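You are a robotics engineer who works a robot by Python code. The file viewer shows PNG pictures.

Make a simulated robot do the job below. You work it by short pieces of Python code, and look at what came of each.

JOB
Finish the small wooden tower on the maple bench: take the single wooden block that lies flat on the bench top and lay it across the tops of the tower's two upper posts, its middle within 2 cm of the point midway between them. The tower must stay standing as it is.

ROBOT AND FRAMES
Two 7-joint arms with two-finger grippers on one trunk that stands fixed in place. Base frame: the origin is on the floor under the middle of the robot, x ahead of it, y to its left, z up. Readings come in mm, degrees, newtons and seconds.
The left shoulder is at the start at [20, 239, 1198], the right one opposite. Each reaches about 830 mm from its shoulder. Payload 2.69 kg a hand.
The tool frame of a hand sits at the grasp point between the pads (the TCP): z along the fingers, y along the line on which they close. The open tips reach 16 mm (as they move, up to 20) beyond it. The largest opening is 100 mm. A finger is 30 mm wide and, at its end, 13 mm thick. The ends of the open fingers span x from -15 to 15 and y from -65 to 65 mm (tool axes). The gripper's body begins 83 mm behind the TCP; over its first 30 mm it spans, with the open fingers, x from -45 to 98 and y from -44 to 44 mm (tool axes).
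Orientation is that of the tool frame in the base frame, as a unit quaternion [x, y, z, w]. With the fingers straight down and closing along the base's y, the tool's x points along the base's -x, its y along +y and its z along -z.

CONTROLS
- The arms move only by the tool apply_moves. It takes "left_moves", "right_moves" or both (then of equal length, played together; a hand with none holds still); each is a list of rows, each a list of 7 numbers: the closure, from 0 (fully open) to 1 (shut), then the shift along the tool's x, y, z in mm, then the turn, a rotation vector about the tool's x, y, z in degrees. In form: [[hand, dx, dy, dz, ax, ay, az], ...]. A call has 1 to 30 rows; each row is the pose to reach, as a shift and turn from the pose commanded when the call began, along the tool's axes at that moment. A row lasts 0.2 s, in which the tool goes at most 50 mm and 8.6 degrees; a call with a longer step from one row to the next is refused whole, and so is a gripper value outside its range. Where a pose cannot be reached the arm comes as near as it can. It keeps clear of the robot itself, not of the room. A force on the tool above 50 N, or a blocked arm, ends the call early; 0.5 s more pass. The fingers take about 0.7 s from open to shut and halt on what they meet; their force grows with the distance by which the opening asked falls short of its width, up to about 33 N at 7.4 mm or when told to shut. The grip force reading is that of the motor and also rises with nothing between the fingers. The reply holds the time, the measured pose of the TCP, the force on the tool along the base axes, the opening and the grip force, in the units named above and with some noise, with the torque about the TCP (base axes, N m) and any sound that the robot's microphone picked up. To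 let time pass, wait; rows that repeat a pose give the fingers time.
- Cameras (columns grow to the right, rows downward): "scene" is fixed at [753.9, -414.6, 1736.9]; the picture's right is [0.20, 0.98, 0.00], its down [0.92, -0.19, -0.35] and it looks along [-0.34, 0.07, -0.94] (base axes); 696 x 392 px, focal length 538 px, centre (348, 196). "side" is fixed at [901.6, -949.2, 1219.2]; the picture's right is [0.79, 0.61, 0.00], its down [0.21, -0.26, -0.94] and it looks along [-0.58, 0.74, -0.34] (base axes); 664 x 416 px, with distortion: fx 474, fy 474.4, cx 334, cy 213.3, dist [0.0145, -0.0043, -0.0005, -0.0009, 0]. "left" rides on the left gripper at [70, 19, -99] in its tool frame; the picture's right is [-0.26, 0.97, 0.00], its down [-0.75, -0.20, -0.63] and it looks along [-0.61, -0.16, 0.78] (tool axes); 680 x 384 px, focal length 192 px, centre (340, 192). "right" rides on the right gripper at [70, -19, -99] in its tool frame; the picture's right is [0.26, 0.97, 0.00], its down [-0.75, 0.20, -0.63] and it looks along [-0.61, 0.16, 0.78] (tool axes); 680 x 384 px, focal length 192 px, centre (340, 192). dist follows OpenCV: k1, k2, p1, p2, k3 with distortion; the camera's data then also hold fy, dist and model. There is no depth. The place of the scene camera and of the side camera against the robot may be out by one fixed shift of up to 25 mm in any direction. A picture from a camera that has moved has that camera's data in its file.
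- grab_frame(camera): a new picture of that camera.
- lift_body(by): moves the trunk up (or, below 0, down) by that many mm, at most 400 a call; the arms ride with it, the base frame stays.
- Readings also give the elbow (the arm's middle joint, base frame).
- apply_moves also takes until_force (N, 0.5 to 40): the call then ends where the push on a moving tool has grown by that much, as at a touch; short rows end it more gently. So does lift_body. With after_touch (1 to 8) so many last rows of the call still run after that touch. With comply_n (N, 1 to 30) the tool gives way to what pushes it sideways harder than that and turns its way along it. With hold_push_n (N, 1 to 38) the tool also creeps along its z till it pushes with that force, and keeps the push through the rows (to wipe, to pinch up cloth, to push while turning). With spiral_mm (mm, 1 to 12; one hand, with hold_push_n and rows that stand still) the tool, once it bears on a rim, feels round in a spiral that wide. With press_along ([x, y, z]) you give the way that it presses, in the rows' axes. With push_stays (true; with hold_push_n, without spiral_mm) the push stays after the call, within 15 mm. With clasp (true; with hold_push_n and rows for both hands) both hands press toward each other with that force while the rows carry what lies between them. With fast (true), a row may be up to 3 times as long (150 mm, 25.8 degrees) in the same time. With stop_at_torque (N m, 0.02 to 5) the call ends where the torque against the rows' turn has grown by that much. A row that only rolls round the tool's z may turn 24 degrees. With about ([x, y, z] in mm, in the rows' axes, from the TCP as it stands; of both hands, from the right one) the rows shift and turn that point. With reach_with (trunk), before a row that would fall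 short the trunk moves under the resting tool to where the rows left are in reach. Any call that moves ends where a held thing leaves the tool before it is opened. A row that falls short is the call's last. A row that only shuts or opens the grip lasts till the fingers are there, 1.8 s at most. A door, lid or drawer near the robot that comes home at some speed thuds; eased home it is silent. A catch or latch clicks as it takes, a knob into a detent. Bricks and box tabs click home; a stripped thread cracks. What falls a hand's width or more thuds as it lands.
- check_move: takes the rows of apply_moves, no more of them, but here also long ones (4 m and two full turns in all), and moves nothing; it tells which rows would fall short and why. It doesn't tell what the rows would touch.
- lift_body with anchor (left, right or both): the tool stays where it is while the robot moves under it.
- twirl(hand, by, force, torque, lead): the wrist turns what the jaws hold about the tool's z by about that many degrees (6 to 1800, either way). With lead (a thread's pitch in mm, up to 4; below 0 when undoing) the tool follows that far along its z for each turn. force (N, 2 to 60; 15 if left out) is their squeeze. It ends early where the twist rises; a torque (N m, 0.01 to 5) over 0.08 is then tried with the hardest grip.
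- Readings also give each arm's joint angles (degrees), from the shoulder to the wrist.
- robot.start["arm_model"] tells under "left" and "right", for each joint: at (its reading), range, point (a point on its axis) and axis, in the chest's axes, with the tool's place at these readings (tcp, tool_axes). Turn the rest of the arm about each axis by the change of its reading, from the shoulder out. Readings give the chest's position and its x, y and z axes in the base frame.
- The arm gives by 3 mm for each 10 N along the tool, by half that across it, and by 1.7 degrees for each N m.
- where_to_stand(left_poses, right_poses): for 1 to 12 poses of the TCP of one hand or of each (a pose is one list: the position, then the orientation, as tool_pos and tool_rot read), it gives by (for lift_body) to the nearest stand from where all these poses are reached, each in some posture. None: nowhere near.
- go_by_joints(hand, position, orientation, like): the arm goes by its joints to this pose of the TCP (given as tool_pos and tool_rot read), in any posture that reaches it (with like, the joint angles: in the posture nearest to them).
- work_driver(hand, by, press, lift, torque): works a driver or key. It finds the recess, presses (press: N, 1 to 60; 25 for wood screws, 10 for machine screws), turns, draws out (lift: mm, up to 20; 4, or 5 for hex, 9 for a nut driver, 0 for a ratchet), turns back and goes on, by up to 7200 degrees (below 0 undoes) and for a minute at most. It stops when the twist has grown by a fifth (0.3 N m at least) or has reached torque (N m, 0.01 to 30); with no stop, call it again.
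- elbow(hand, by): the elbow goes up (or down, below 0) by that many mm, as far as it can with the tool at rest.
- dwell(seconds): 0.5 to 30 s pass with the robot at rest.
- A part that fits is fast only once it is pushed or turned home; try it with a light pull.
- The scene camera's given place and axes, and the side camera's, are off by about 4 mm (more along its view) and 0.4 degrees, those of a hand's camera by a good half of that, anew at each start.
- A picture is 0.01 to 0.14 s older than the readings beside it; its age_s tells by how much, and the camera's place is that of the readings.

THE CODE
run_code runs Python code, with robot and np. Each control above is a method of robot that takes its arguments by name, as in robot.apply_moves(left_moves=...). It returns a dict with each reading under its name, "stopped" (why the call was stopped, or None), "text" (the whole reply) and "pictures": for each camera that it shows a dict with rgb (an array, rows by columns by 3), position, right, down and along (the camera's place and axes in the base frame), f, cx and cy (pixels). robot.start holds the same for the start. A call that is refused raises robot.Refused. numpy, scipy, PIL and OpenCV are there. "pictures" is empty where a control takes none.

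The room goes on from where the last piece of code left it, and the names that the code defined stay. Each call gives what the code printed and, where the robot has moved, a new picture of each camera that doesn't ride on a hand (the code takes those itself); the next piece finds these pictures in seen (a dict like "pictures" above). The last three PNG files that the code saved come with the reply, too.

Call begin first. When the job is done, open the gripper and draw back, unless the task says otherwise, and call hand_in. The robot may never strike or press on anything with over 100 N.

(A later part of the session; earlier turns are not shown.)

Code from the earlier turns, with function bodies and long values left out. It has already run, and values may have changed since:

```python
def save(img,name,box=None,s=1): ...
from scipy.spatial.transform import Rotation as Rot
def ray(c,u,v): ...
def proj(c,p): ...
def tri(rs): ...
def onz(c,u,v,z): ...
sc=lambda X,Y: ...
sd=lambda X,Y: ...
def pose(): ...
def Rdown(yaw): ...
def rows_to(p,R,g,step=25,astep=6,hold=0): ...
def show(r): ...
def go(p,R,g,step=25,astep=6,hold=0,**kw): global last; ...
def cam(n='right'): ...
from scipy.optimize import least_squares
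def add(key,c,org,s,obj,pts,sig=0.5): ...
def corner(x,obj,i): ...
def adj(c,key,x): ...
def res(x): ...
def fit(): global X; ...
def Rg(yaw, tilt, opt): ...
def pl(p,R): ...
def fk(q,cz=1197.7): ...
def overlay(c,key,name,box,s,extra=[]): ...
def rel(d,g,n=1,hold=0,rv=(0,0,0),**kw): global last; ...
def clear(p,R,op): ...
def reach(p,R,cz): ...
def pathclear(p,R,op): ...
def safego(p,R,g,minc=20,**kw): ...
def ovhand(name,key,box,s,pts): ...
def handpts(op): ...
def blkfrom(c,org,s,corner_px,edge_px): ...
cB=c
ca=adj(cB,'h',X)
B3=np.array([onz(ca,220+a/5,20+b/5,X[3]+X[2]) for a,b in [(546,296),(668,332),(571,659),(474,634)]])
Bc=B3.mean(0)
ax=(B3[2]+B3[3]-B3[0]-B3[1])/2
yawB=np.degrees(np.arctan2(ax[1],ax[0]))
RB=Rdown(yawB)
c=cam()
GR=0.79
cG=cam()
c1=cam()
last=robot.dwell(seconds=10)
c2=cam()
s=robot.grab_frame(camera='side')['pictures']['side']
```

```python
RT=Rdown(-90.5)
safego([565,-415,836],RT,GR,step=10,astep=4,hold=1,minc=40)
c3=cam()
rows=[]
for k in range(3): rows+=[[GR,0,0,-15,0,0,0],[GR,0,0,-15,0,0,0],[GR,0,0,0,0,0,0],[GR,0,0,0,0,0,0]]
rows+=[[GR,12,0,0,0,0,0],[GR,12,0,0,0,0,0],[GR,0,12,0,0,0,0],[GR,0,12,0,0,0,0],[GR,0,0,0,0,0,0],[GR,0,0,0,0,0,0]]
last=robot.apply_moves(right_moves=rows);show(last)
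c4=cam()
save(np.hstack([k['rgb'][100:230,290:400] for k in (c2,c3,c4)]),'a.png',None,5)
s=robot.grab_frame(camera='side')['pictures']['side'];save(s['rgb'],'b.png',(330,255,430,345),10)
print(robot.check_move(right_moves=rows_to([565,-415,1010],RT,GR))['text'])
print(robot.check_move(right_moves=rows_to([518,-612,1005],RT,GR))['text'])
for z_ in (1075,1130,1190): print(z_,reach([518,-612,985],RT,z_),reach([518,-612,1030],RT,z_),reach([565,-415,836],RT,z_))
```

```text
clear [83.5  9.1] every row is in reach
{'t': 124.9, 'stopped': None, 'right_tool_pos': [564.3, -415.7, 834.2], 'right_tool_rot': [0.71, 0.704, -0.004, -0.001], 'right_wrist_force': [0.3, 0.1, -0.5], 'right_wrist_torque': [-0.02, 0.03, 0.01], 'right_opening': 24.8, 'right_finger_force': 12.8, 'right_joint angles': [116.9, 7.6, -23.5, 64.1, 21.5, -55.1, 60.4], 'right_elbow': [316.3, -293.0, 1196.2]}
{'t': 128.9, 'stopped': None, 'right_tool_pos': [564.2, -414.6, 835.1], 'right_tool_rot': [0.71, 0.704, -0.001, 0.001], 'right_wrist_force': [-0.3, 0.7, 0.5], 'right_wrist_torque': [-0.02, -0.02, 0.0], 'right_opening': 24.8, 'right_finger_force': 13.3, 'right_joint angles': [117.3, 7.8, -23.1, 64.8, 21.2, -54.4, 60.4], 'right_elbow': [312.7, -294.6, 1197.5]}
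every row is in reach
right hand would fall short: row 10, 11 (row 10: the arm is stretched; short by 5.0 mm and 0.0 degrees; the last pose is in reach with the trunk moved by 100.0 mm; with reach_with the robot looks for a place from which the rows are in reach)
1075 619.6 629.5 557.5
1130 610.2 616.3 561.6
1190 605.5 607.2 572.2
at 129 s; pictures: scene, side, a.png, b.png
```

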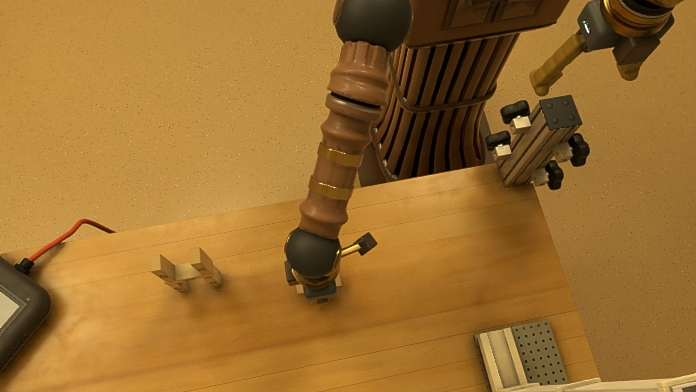

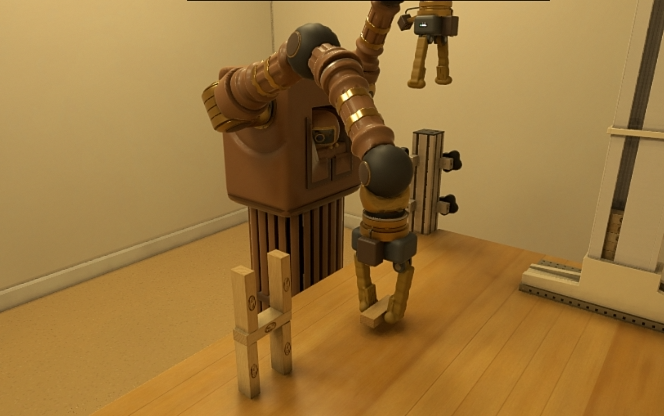

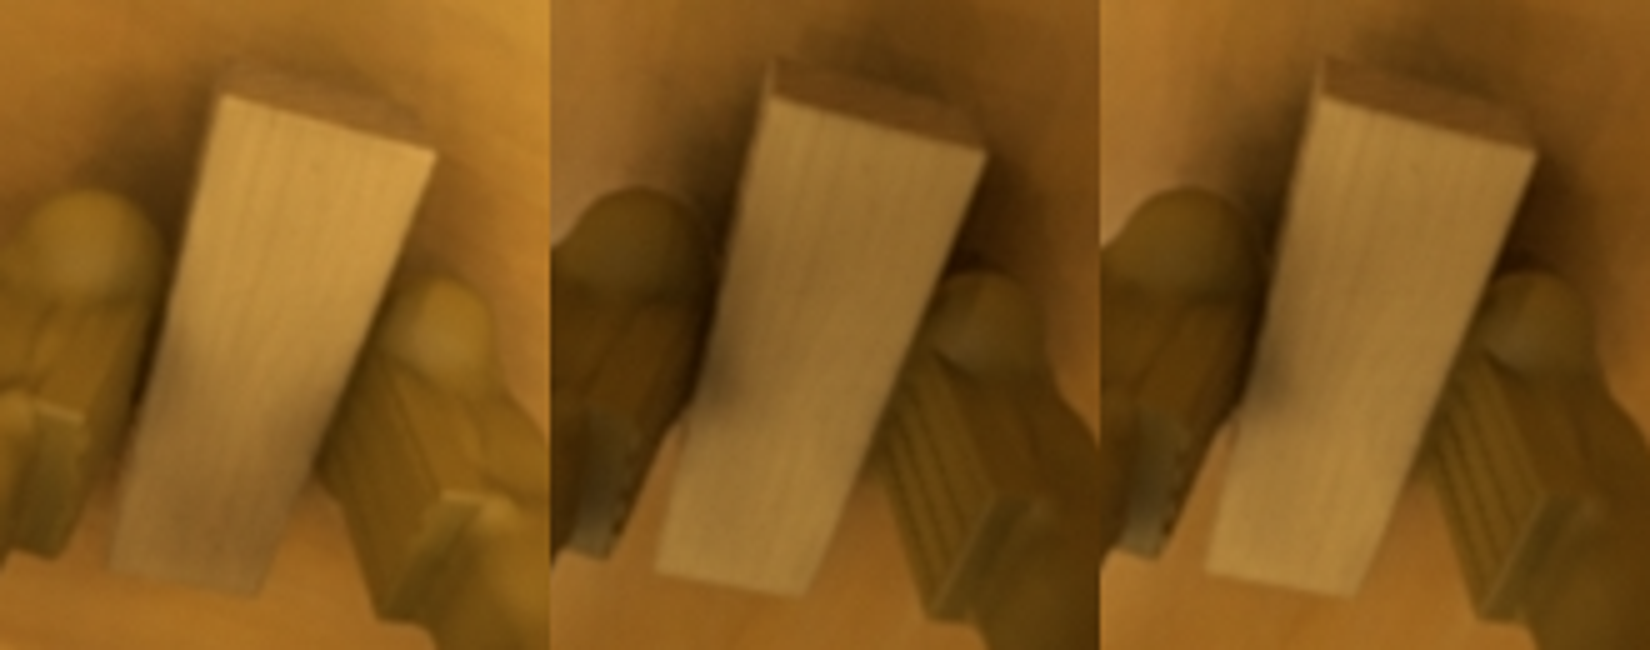

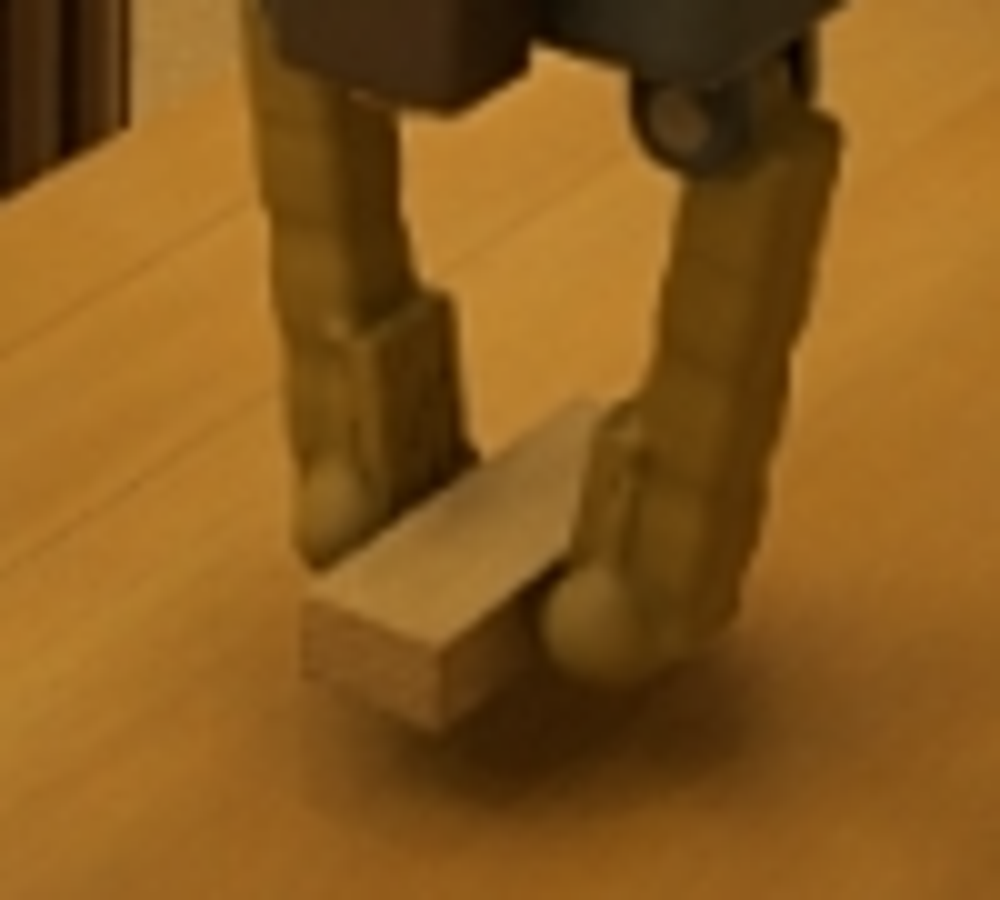

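```python
last=robot.lift_body(by=120,anchor='both');show(last);print(last['left_tool_pos'],last['chest position'])
assert not last['stopped']
for z_ in (900,960,1008):
    go([560,-425,z_],RT,GR,step=5,hold=0)
    assert not last['stopped']
c5=cam()
save(np.hstack([k['rgb'][100:230,290:400] for k in (c4,c5)]),'a.png',None,5)
print(robot.check_move(right_moves=rows_to([518,-612,1005],RT,GR))['text'])
print(robot.check_move(right_moves=rows_to([518,-612,980],RT,GR))['text'])
```

```text
{'t': 131.2, 'stopped': None, 'right_tool_pos': [563.6, -414.4, 834.8], 'right_tool_rot': [0.71, 0.704, -0.001, 0.001], 'right_wrist_force': [0.4, -0.4, 0.4], 'right_wrist_torque': [-0.04, 0.01, 0.0], 'right_opening': 24.8, 'right_finger_force': 13.3, 'right_joint angles': [102.0, 9.9, -19.7, 57.3, 24.1, -46.6, 59.9], 'right_elbow': [335.5, -302.2, 1230.3]}
[427.1, -32.8, 1135.4] [19.8, -0.6, 1190.5]
{'t': 134.6, 'stopped': None, 'right_tool_pos': [560.9, -425.5, 900.8], 'right_tool_rot': [0.71, 0.704, -0.001, 0.001], 'right_wrist_force': [0.8, 0.2, -0.9], 'right_wrist_torque': [0.01, 0.01, 0.0], 'right_opening': 24.8, 'right_finger_force': 13.0, 'right_joint angles': [111.4, 9.8, -21.9, 63.2, 22.3, -50.0, 58.9], 'right_elbow': [324.0, -303.7, 1283.2]}
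{'t': 137.4, 'stopped': None, 'right_tool_pos': [557.4, -424.3, 958.3], 'right_tool_rot': [0.71, 0.704, 0.002, -0.001], 'right_wrist_force': [0.1, -0.6, -0.4], 'right_wrist_torque': [0.0, -0.01, 0.03], 'right_opening': 24.8, 'right_finger_force': 12.7, 'right_joint angles': [118.8, 8.9, -23.6, 66.1, 21.0, -54.6, 59.0], 'right_elbow': [308.9, -299.0, 1320.5]}
{'t': 139.8, 'stopped': None, 'right_tool_pos': [561.9, -425.6, 1009.9], 'right_tool_rot': [0.71, 0.704, -0.003, 0.001], 'right_wrist_force': [-0.4, -0.7, -0.4], 'right_wrist_torque': [0.01, -0.02, 0.01], 'right_opening': 24.8, 'right_finger_force': 12.7, 'right_joint angles': [123.4, 7.8, -25.2, 65.2, 19.5, -60.1, 60.2], 'right_elbow': [301.1, -294.4, 1346.1]}
every row is in reach
every row is in reach
at 140 s; pictures: scene, side, a.png
```

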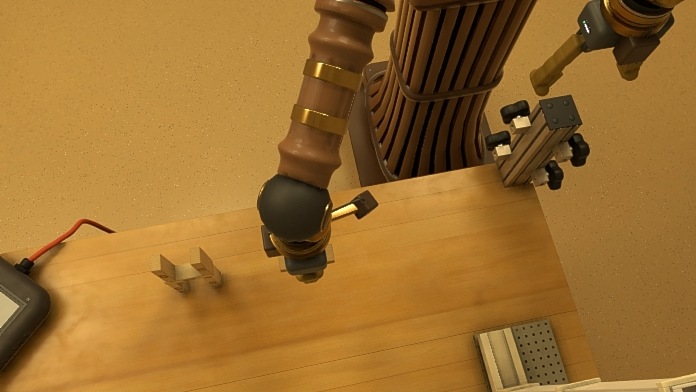

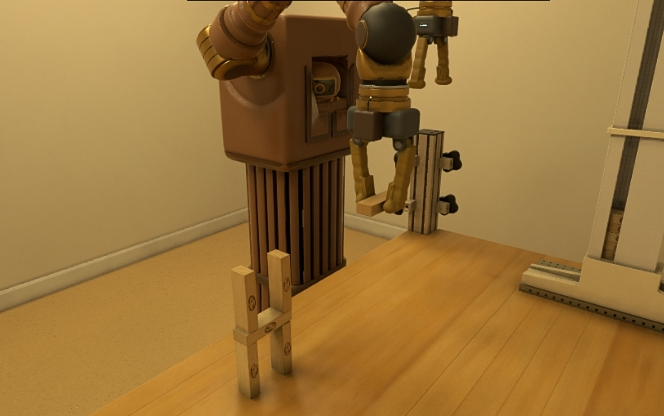

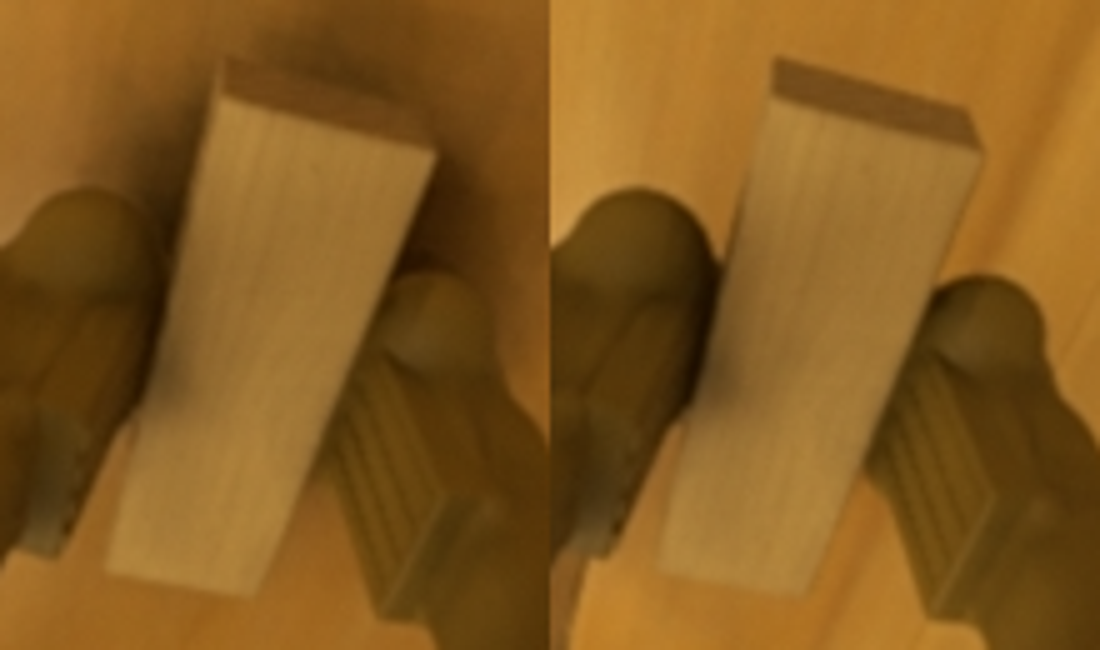

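```python
p5,R5=pose();ca=adj(c5,'h',X)
# camera in tool frame
ct=dict(ca);ct['position']=R5.inv().apply(ca['position']-p5)
for k in ('right','down','along'): ct[k]=R5.inv().apply(ca[k])
print(ct['position'].round(1))
px=np.array([(220,96),(435,152),(256,596),(107,571),(226,57),(416,107)])/5+[290,100]
L_,W_,T_=74.8,24.3,14.1
loc=np.array([[1,-1,-1],[1,1,-1],[-1,1,-1],[-1,-1,-1],[1,-1,1],[1,1,1]])*[L_/2,W_/2,T_/2]
def rb(v): 
    w=Rot.from_rotvec(v[3:],degrees=True).apply(loc)+v[:3]
    return np.r_[(np.array([proj(ct,q) for q in w])-px).ravel()/0.4,(v[2]-13.1)/0.7,v[3]/1.,v[4]/0.7]
sB=least_squares(rb,[0,0,13,0,0,0]);VB=sB.x;print(VB.round(2),sB.fun.round(1))
go([520,-520,1005],RT,GR,step=5,hold=3)
c6=cam();overlay(c6,'h','a.png',(240,90,440,290),5)
```

```text
[ 69.2 -20.  -98. ]
[-2.11 -2.16 13.39  0.24  0.21  0.05] [ 0.8 -0.1 -0.5  0.3  0.9  0.7 -0.4 -0.5 -1.  -0.8  0.3  0.6  0.4  0.2  0.3]
{'t': 144.6, 'stopped': None, 'right_tool_pos': [519.5, -519.9, 1003.8], 'right_tool_rot': [0.71, 0.704, 0.001, 0.0], 'right_wrist_force': [0.4, 1.1, -0.5], 'right_wrist_torque': [0.0, 0.01, -0.01], 'right_opening': 24.8, 'right_finger_force': 12.5, 'right_joint angles': [124.7, 18.6, -28.6, 64.5, 16.5, -59.5, 51.0], 'right_elbow': [280.0, -356.9, 1344.3]}
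at 145 s; pictures: scene, side, a.png
```

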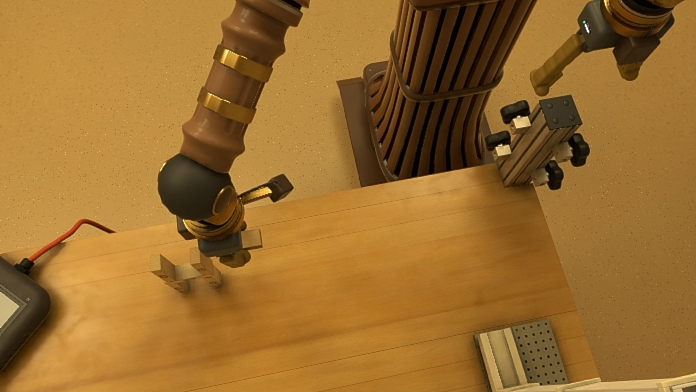

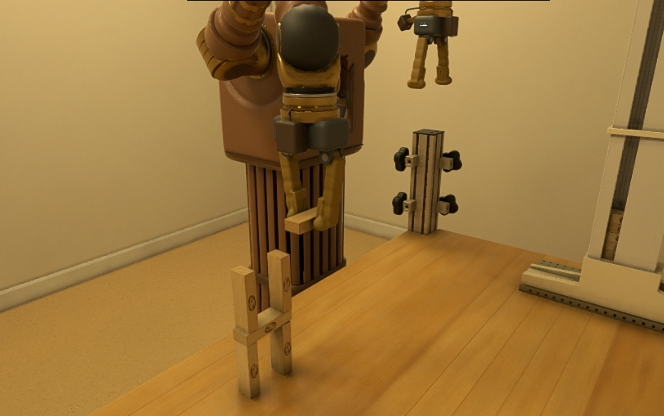

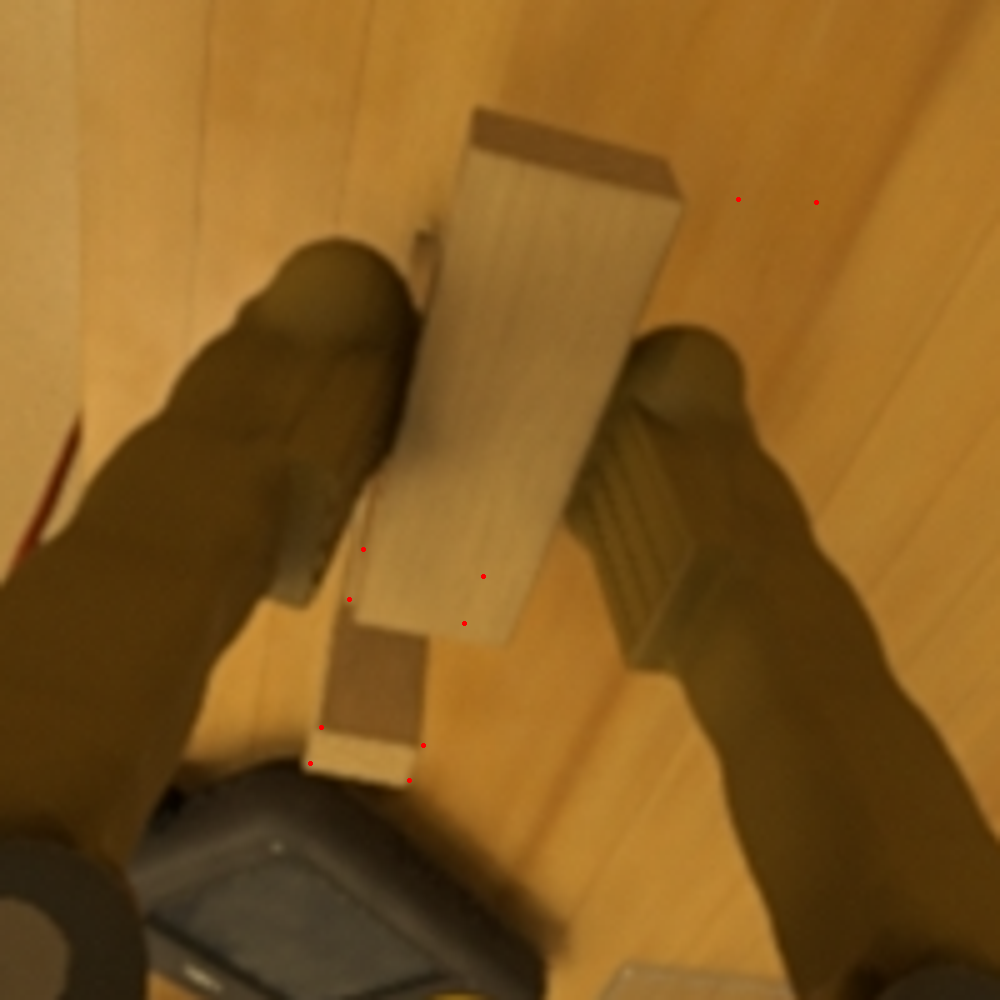

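```python
PT=np.array([519.4,-610.8,984.4])
go(PT+[0,0,18],RT,GR,step=4,hold=3)
def heldpts():
    p,R=pose();l=np.array([[a,b,c] for c in (-1,1) for a,b in ((1,-1),(1,1),(-1,1),(-1,-1))])*[L_/2,W_/2,T_/2]
    return R.apply(Rot.from_rotvec(VB[3:],degrees=True).apply(l)+VB[:3])+p
def look():
    global cH,cS,cC
    cH=cam();overlay(cH,'h','a.png',(270,70,420,240),6)
    cS=robot.grab_frame(camera='side')['pictures']['side'];overlay(cS,'side','b.png',(215,205,315,300),11,extra=list(heldpts()))
    cC=robot.grab_frame(camera='scene')['pictures']['scene'];overlay(cC,'scene','c.png',(110,200,240,310),8,extra=list(heldpts()))
look()
```

```text
{'t': 151.2, 'stopped': None, 'right_tool_pos': [519.4, -609.1, 1002.4], 'right_tool_rot': [0.711, 0.703, -0.001, -0.006], 'right_wrist_force': [1.5, -1.0, -0.2], 'right_wrist_torque': [0.0, 0.01, 0.04], 'right_opening': 24.8, 'right_finger_force': 12.9, 'right_joint angles': [111.8, 31.6, -27.1, 34.7, 15.8, -74.9, 48.0], 'right_elbow': [280.4, -418.9, 1266.5]}
at 151 s; pictures: scene, side, a.png, b.png, c.png
```

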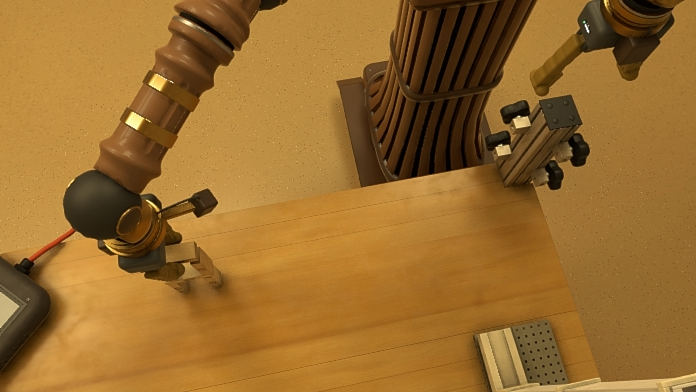

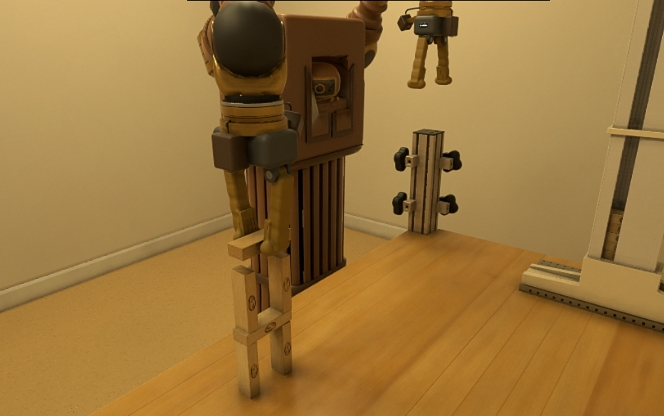

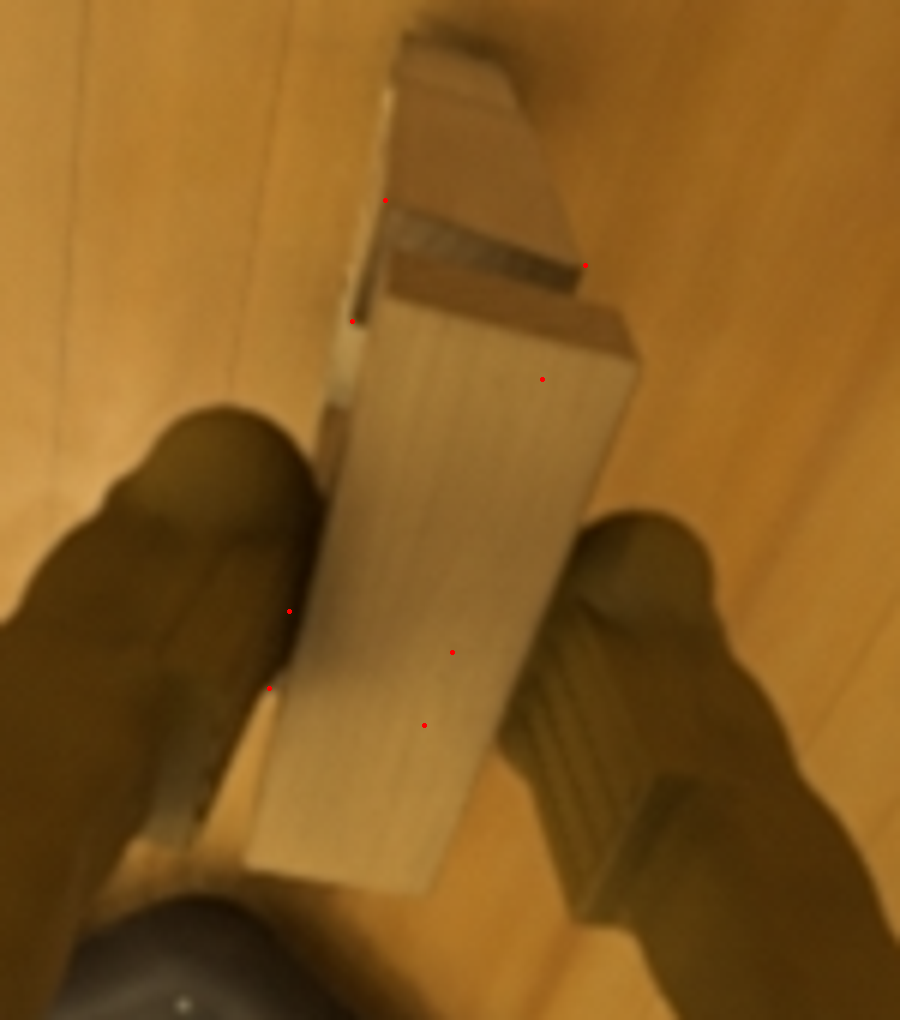

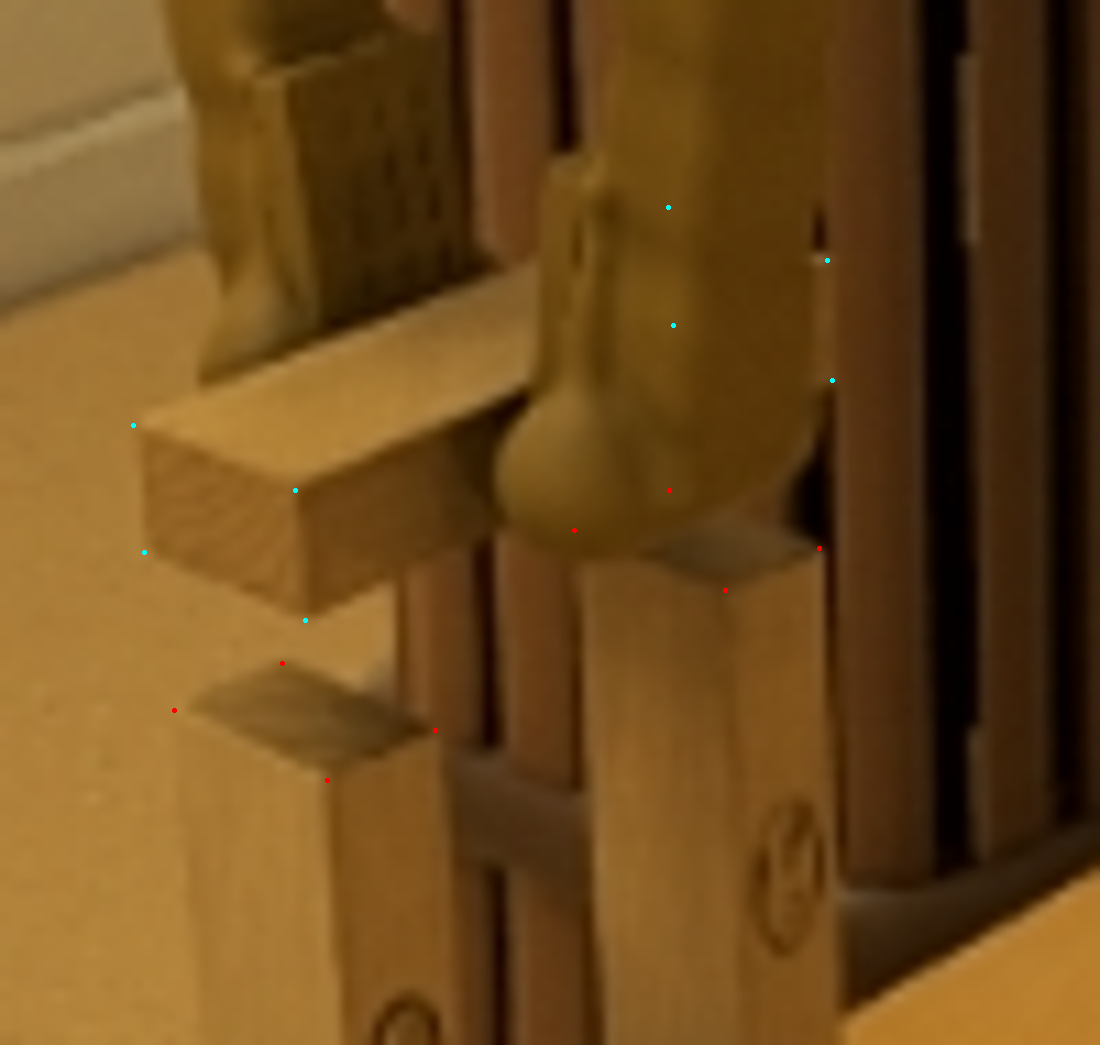

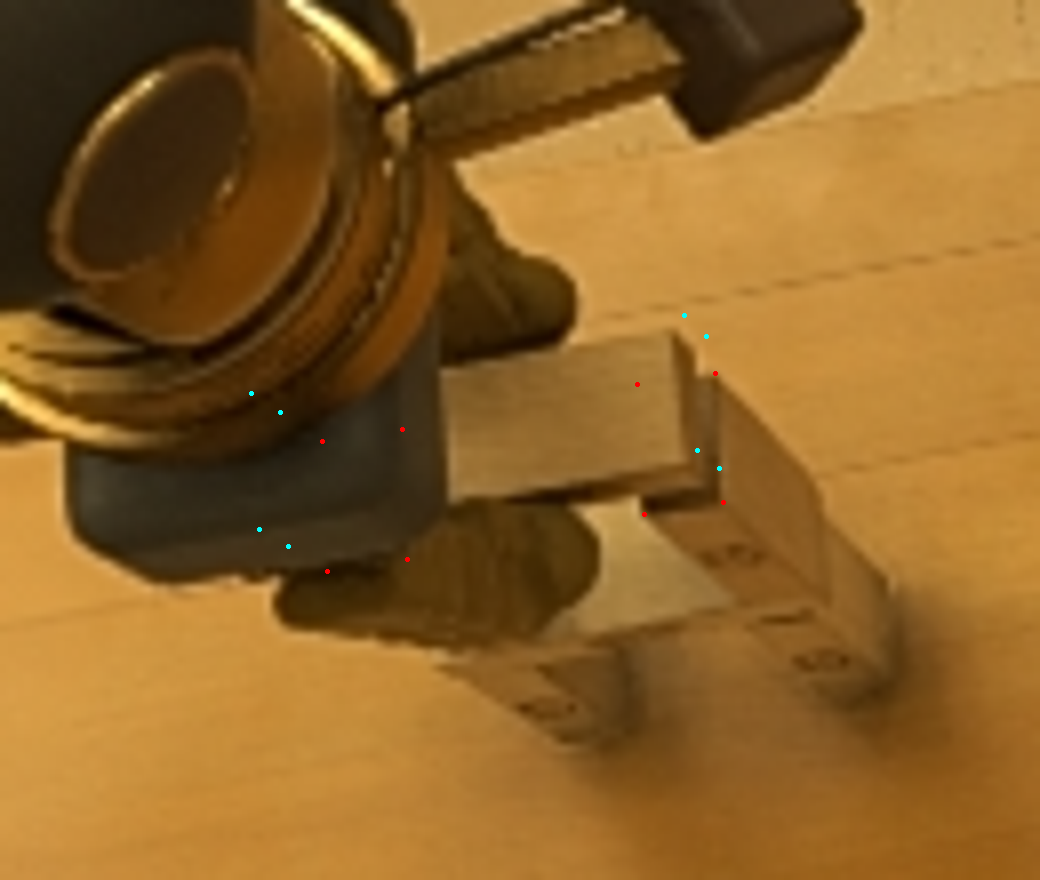

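```python
last=robot.dwell(seconds=0.5);show(last)
rel([0,0,-12.5],GR,10,3,until_force=2.5)
last=robot.dwell(seconds=0.6);show(last)
print(heldpts().round(1))
look()
```

```text
{'t': 151.7, 'stopped': None, 'right_tool_pos': [519.1, -609.5, 1002.3], 'right_tool_rot': [0.711, 0.703, 0.0, -0.006], 'right_wrist_force': [-0.4, 0.2, 0.9], 'right_wrist_torque': [-0.02, -0.01, 0.0], 'right_opening': 24.8, 'right_finger_force': 12.7, 'right_joint angles': [111.8, 31.6, -27.1, 34.7, 15.8, -74.9, 47.9], 'right_elbow': [280.4, -418.9, 1266.5]}
{'t': 154.5, 'stopped': None, 'right_tool_pos': [519.3, -610.8, 989.1], 'right_tool_rot': [0.711, 0.703, 0.0, -0.006], 'right_wrist_force': [-0.4, -0.6, -0.5], 'right_wrist_torque': [0.01, 0.0, 0.02], 'right_opening': 24.8, 'right_finger_force': 13.1, 'right_joint angles': [110.4, 31.8, -26.5, 34.7, 16.1, -73.7, 47.8], 'right_elbow': [276.0, -420.9, 1262.7]}
{'t': 155.1, 'stopped': None, 'right_tool_pos': [519.2, -610.8, 989.1], 'right_tool_rot': [0.711, 0.703, 0.0, -0.006], 'right_wrist_force': [-0.3, 0.0, 0.2], 'right_wrist_torque': [-0.02, 0.02, 0.01], 'right_opening': 24.8, 'right_finger_force': 12.4, 'right_joint angles': [110.4, 31.8, -26.5, 34.7, 16.1, -73.7, 47.8], 'right_elbow': [276.0, -420.9, 1262.7]}
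[[ 505.3 -575.3  983.4]
 [ 529.6 -575.6  983.1]
 [ 528.7 -650.4  982.2]
 [ 504.4 -650.1  982.5]
 [ 505.1 -575.1  969.3]
 [ 529.4 -575.4  969. ]
 [ 528.5 -650.2  968.1]
 [ 504.2 -649.9  968.4]]
at 155 s; pictures: scene, side, a.png, b.png, c.png
```

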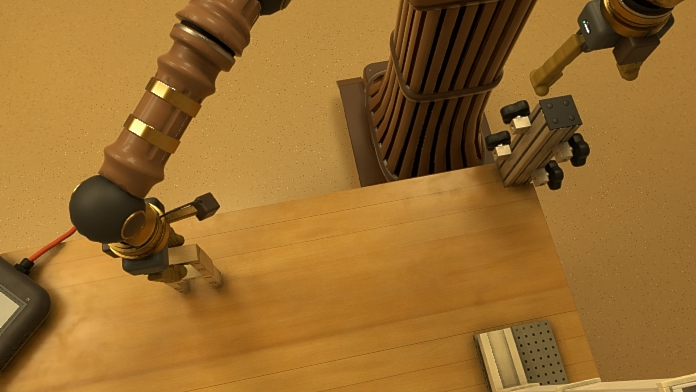

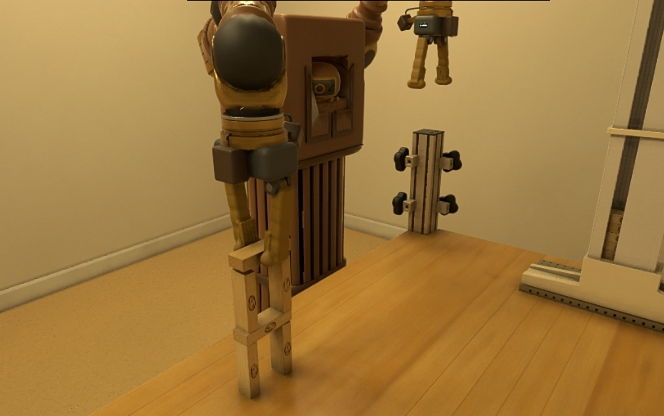

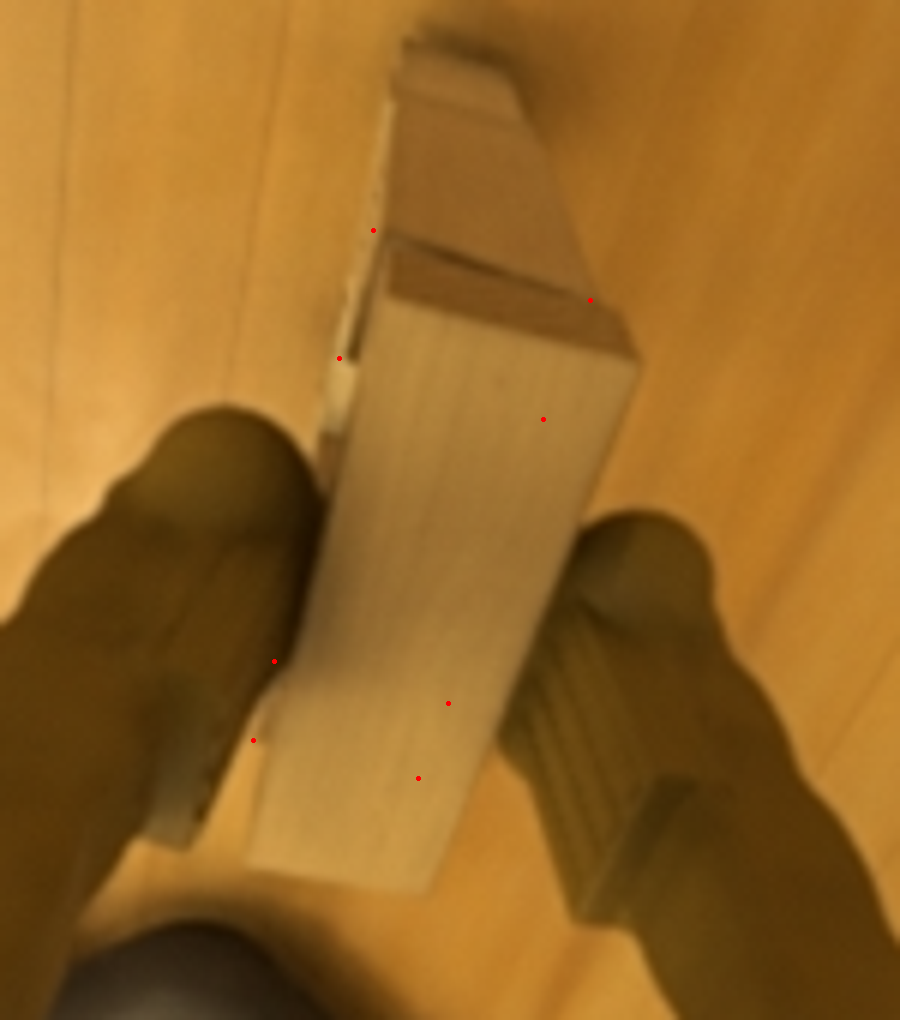

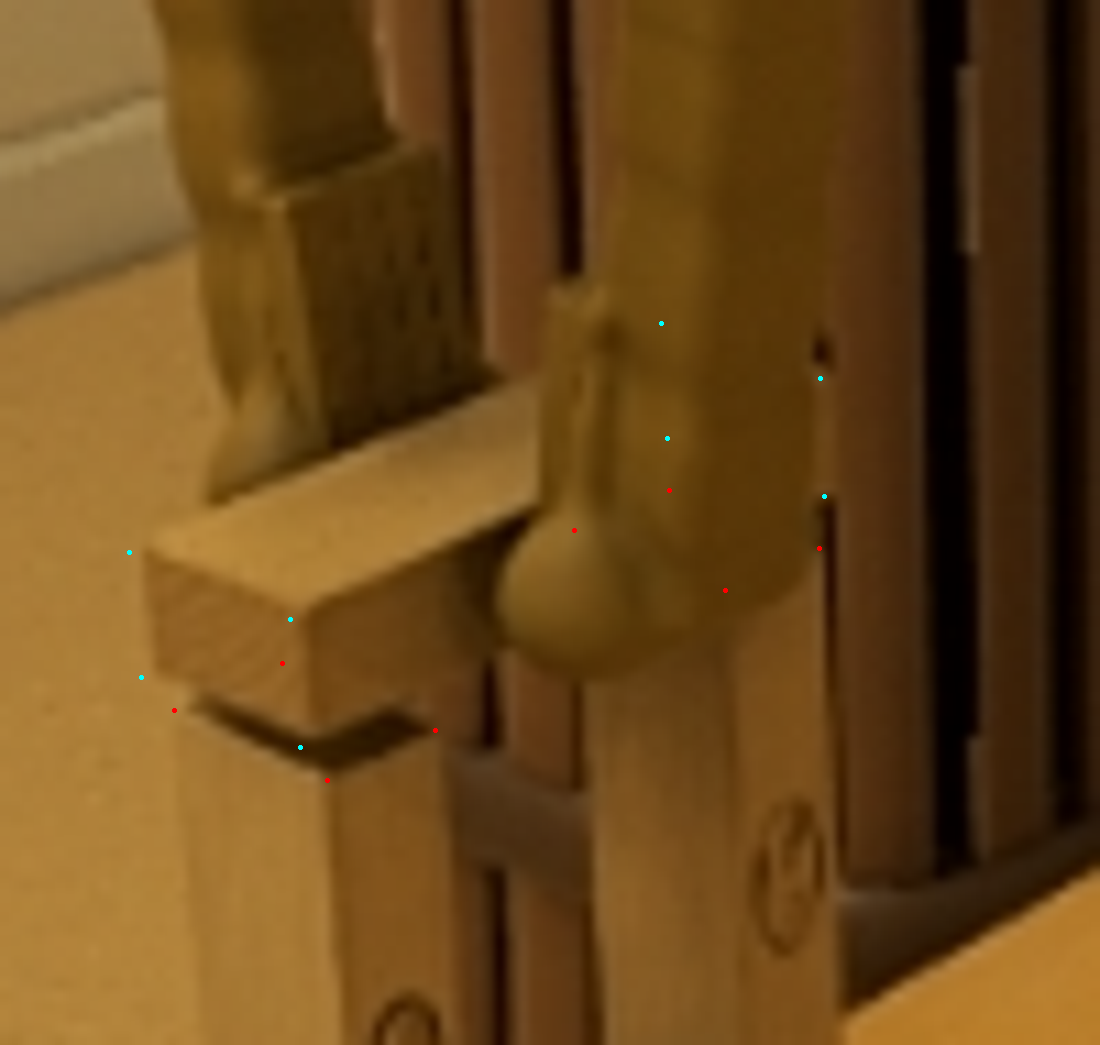

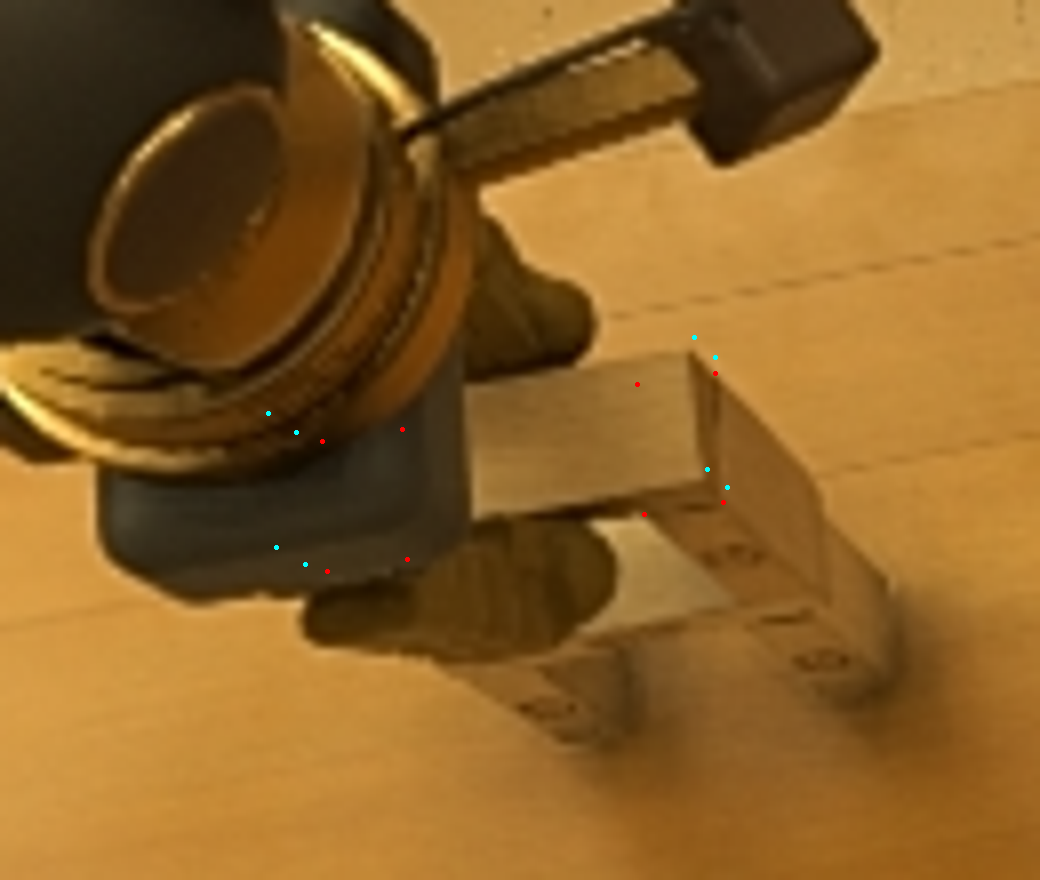

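```python
rel([0,0.6,-1.5],GR,3,3,rv=(-0.55,0,0),until_force=2)
print(heldpts()[4:].round(1))
if not last['stopped']:
    rel([0,0,-5.5],GR,22,0,until_force=1.5)
print(last['text'][-300:])
last=robot.dwell(seconds=0.6);show(last)
print(heldpts()[4:].round(1))
look()
```

```text
{'t': 156.5, 'stopped': None, 'right_tool_pos': [519.6, -610.5, 988.2], 'right_tool_rot': [0.711, 0.703, -0.002, -0.002], 'right_wrist_force': [0.1, 0.9, -0.1], 'right_wrist_torque': [0.01, 0.02, 0.01], 'right_opening': 24.8, 'right_finger_force': 13.3, 'right_joint angles': [111.2, 31.4, -26.8, 36.6, 15.9, -72.1, 47.7], 'right_elbow': [281.6, -416.4, 1266.3]}
[[ 505.6 -575.   968. ]
 [ 529.9 -575.3  967.8]
 [ 529.  -650.1  967.5]
 [ 504.7 -649.8  967.8]]
{'t': 161.4, 'stopped': "stopped in row 22 (right hand): the force on the tool changed by as much as was asked; the commanded pose now lies on the row's line, as far along as the tool got", 'right_tool_pos': [519.9, -610.4, 983.8], 'right_tool_rot': [0.711, 0.703, -0.002, -0.002], 'right_wrist_force': [0.4, -0.6, 0.3], 'right_wrist_torque': [-0.04, 0.01, 0.01], 'right_opening': 24.8, 'right_finger_force': 13.0, 'right_joint angles': [110.6, 31.4, -26.6, 36.4, 16.1, -71.8, 47.8], 'right_elbow': [279.7, -418.2, 1264.0]}
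n, up): [-419.0, 271.0]
chest position: [19.8, -0.5, 1190.5]
chest axes: [[0.9999, 0.0, -0.0173], [0.0, 1.0, 0.0], [0.0173, 0.0, 0.9999]]
stopped in row 22 (right hand): the force on the tool changed by as much as was asked; the commanded pose now lies on the row's line, as far along as the tool got
{'t': 162.1, 'stopped': None, 'right_tool_pos': [520.1, -609.2, 984.1], 'right_tool_rot': [0.711, 0.703, -0.002, -0.002], 'right_wrist_force': [0.0, -1.4, 1.8], 'right_wrist_torque': [0.04, 0.0, 0.03], 'right_opening': 24.8, 'right_finger_force': 12.7, 'right_joint angles': [110.5, 31.5, -26.5, 36.2, 16.1, -71.9, 47.7], 'right_elbow': [281.1, -416.9, 1262.5]}
[[ 506.1 -573.7  963.9]
 [ 530.4 -574.   963.7]
 [ 529.5 -648.8  963.4]
 [ 505.2 -648.5  963.7]]
at 162 s; pictures: scene, side, a.png, b.png, c.png
```

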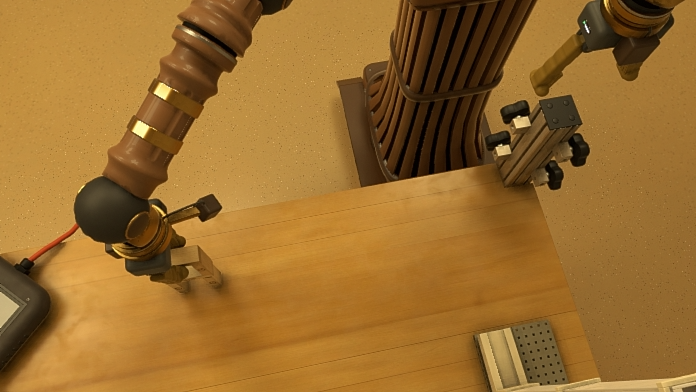

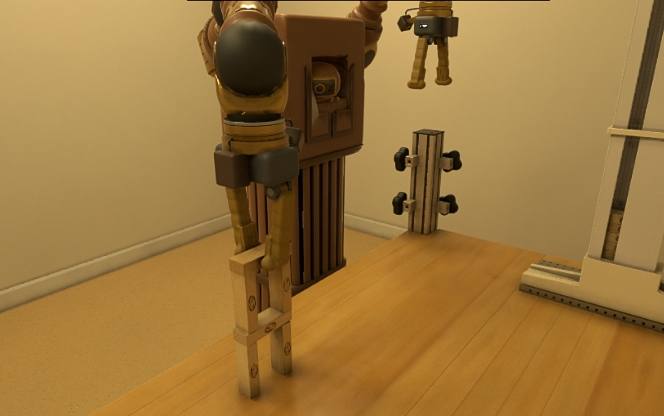

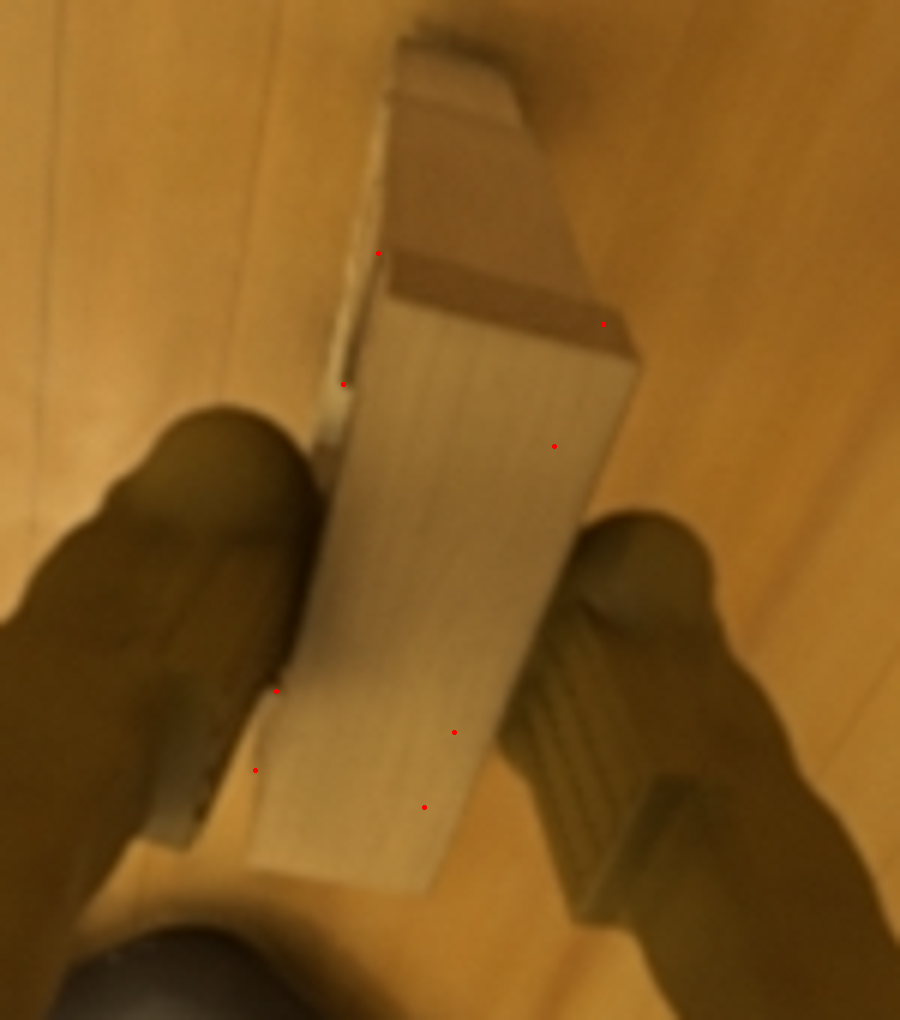

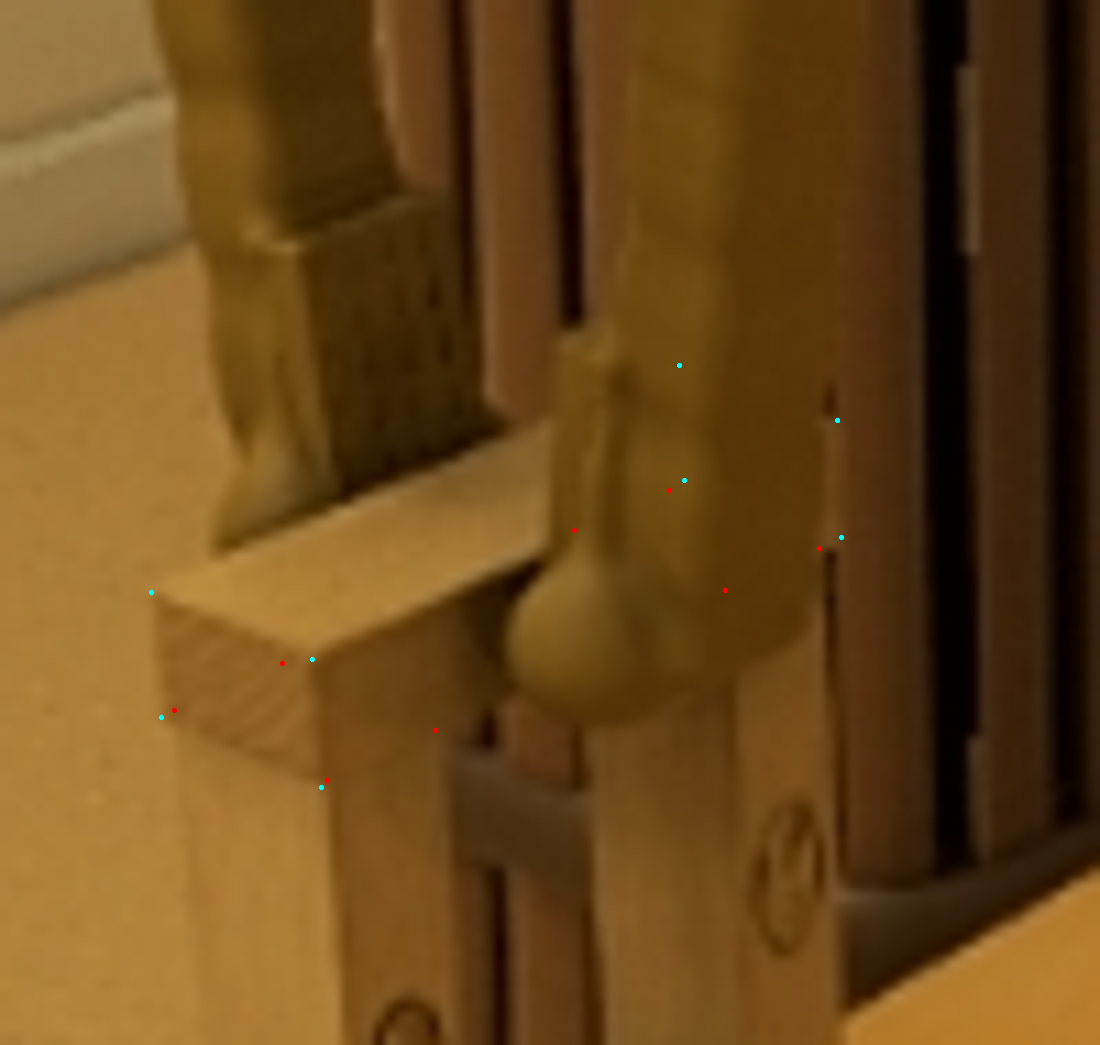

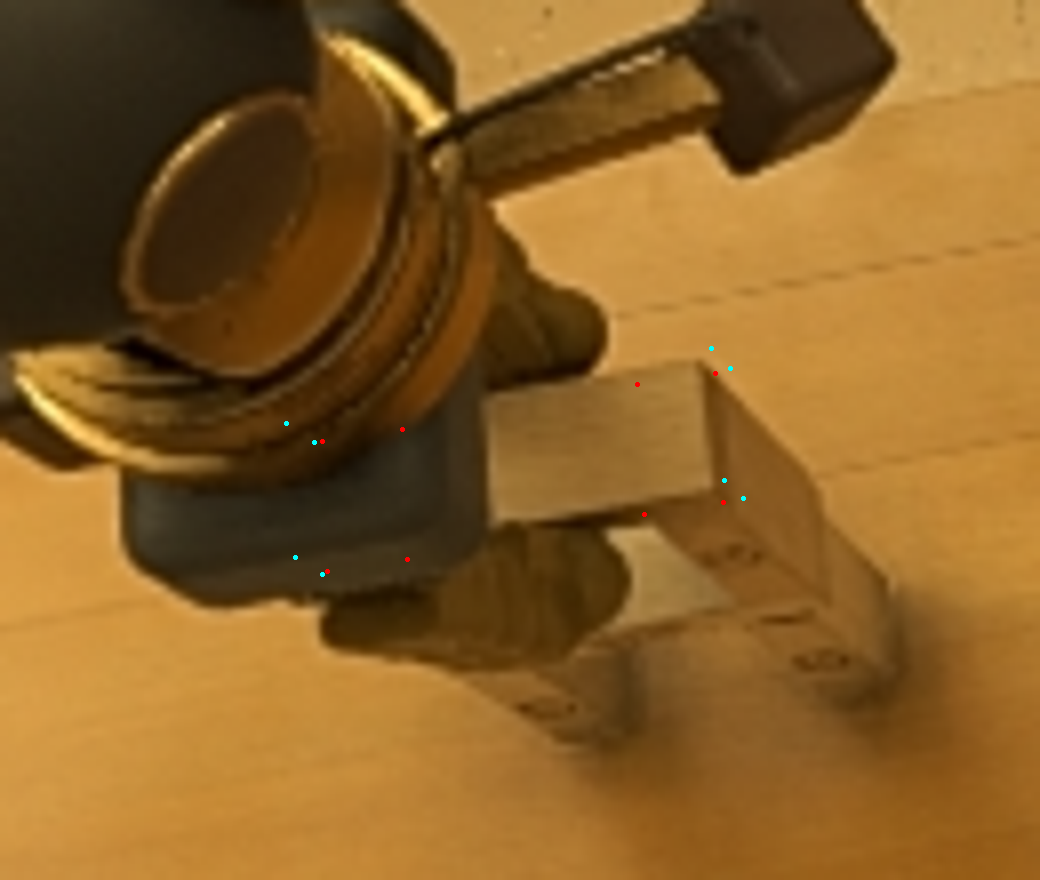

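```python
last=robot.apply_moves(right_moves=[[g,0,0,0,0,0,0] for g in (0.755,0.72,0.68,0.62,0.55,0.45,0.45)]);show(last)
look()
```

```text
{'t': 164.1, 'stopped': None, 'right_tool_pos': [519.8, -609.0, 983.7], 'right_tool_rot': [0.713, 0.701, -0.005, -0.003], 'right_wrist_force': [-0.4, 0.2, 0.4], 'right_wrist_torque': [-0.02, -0.01, 0.01], 'right_opening': 55.3, 'right_finger_force': 0.0, 'right_joint angles': [110.4, 31.4, -26.6, 36.1, 16.0, -72.1, 48.1], 'right_elbow': [282.6, -419.0, 1262.2]}
at 164 s; pictures: scene, side, a.png, b.png, c.png
```

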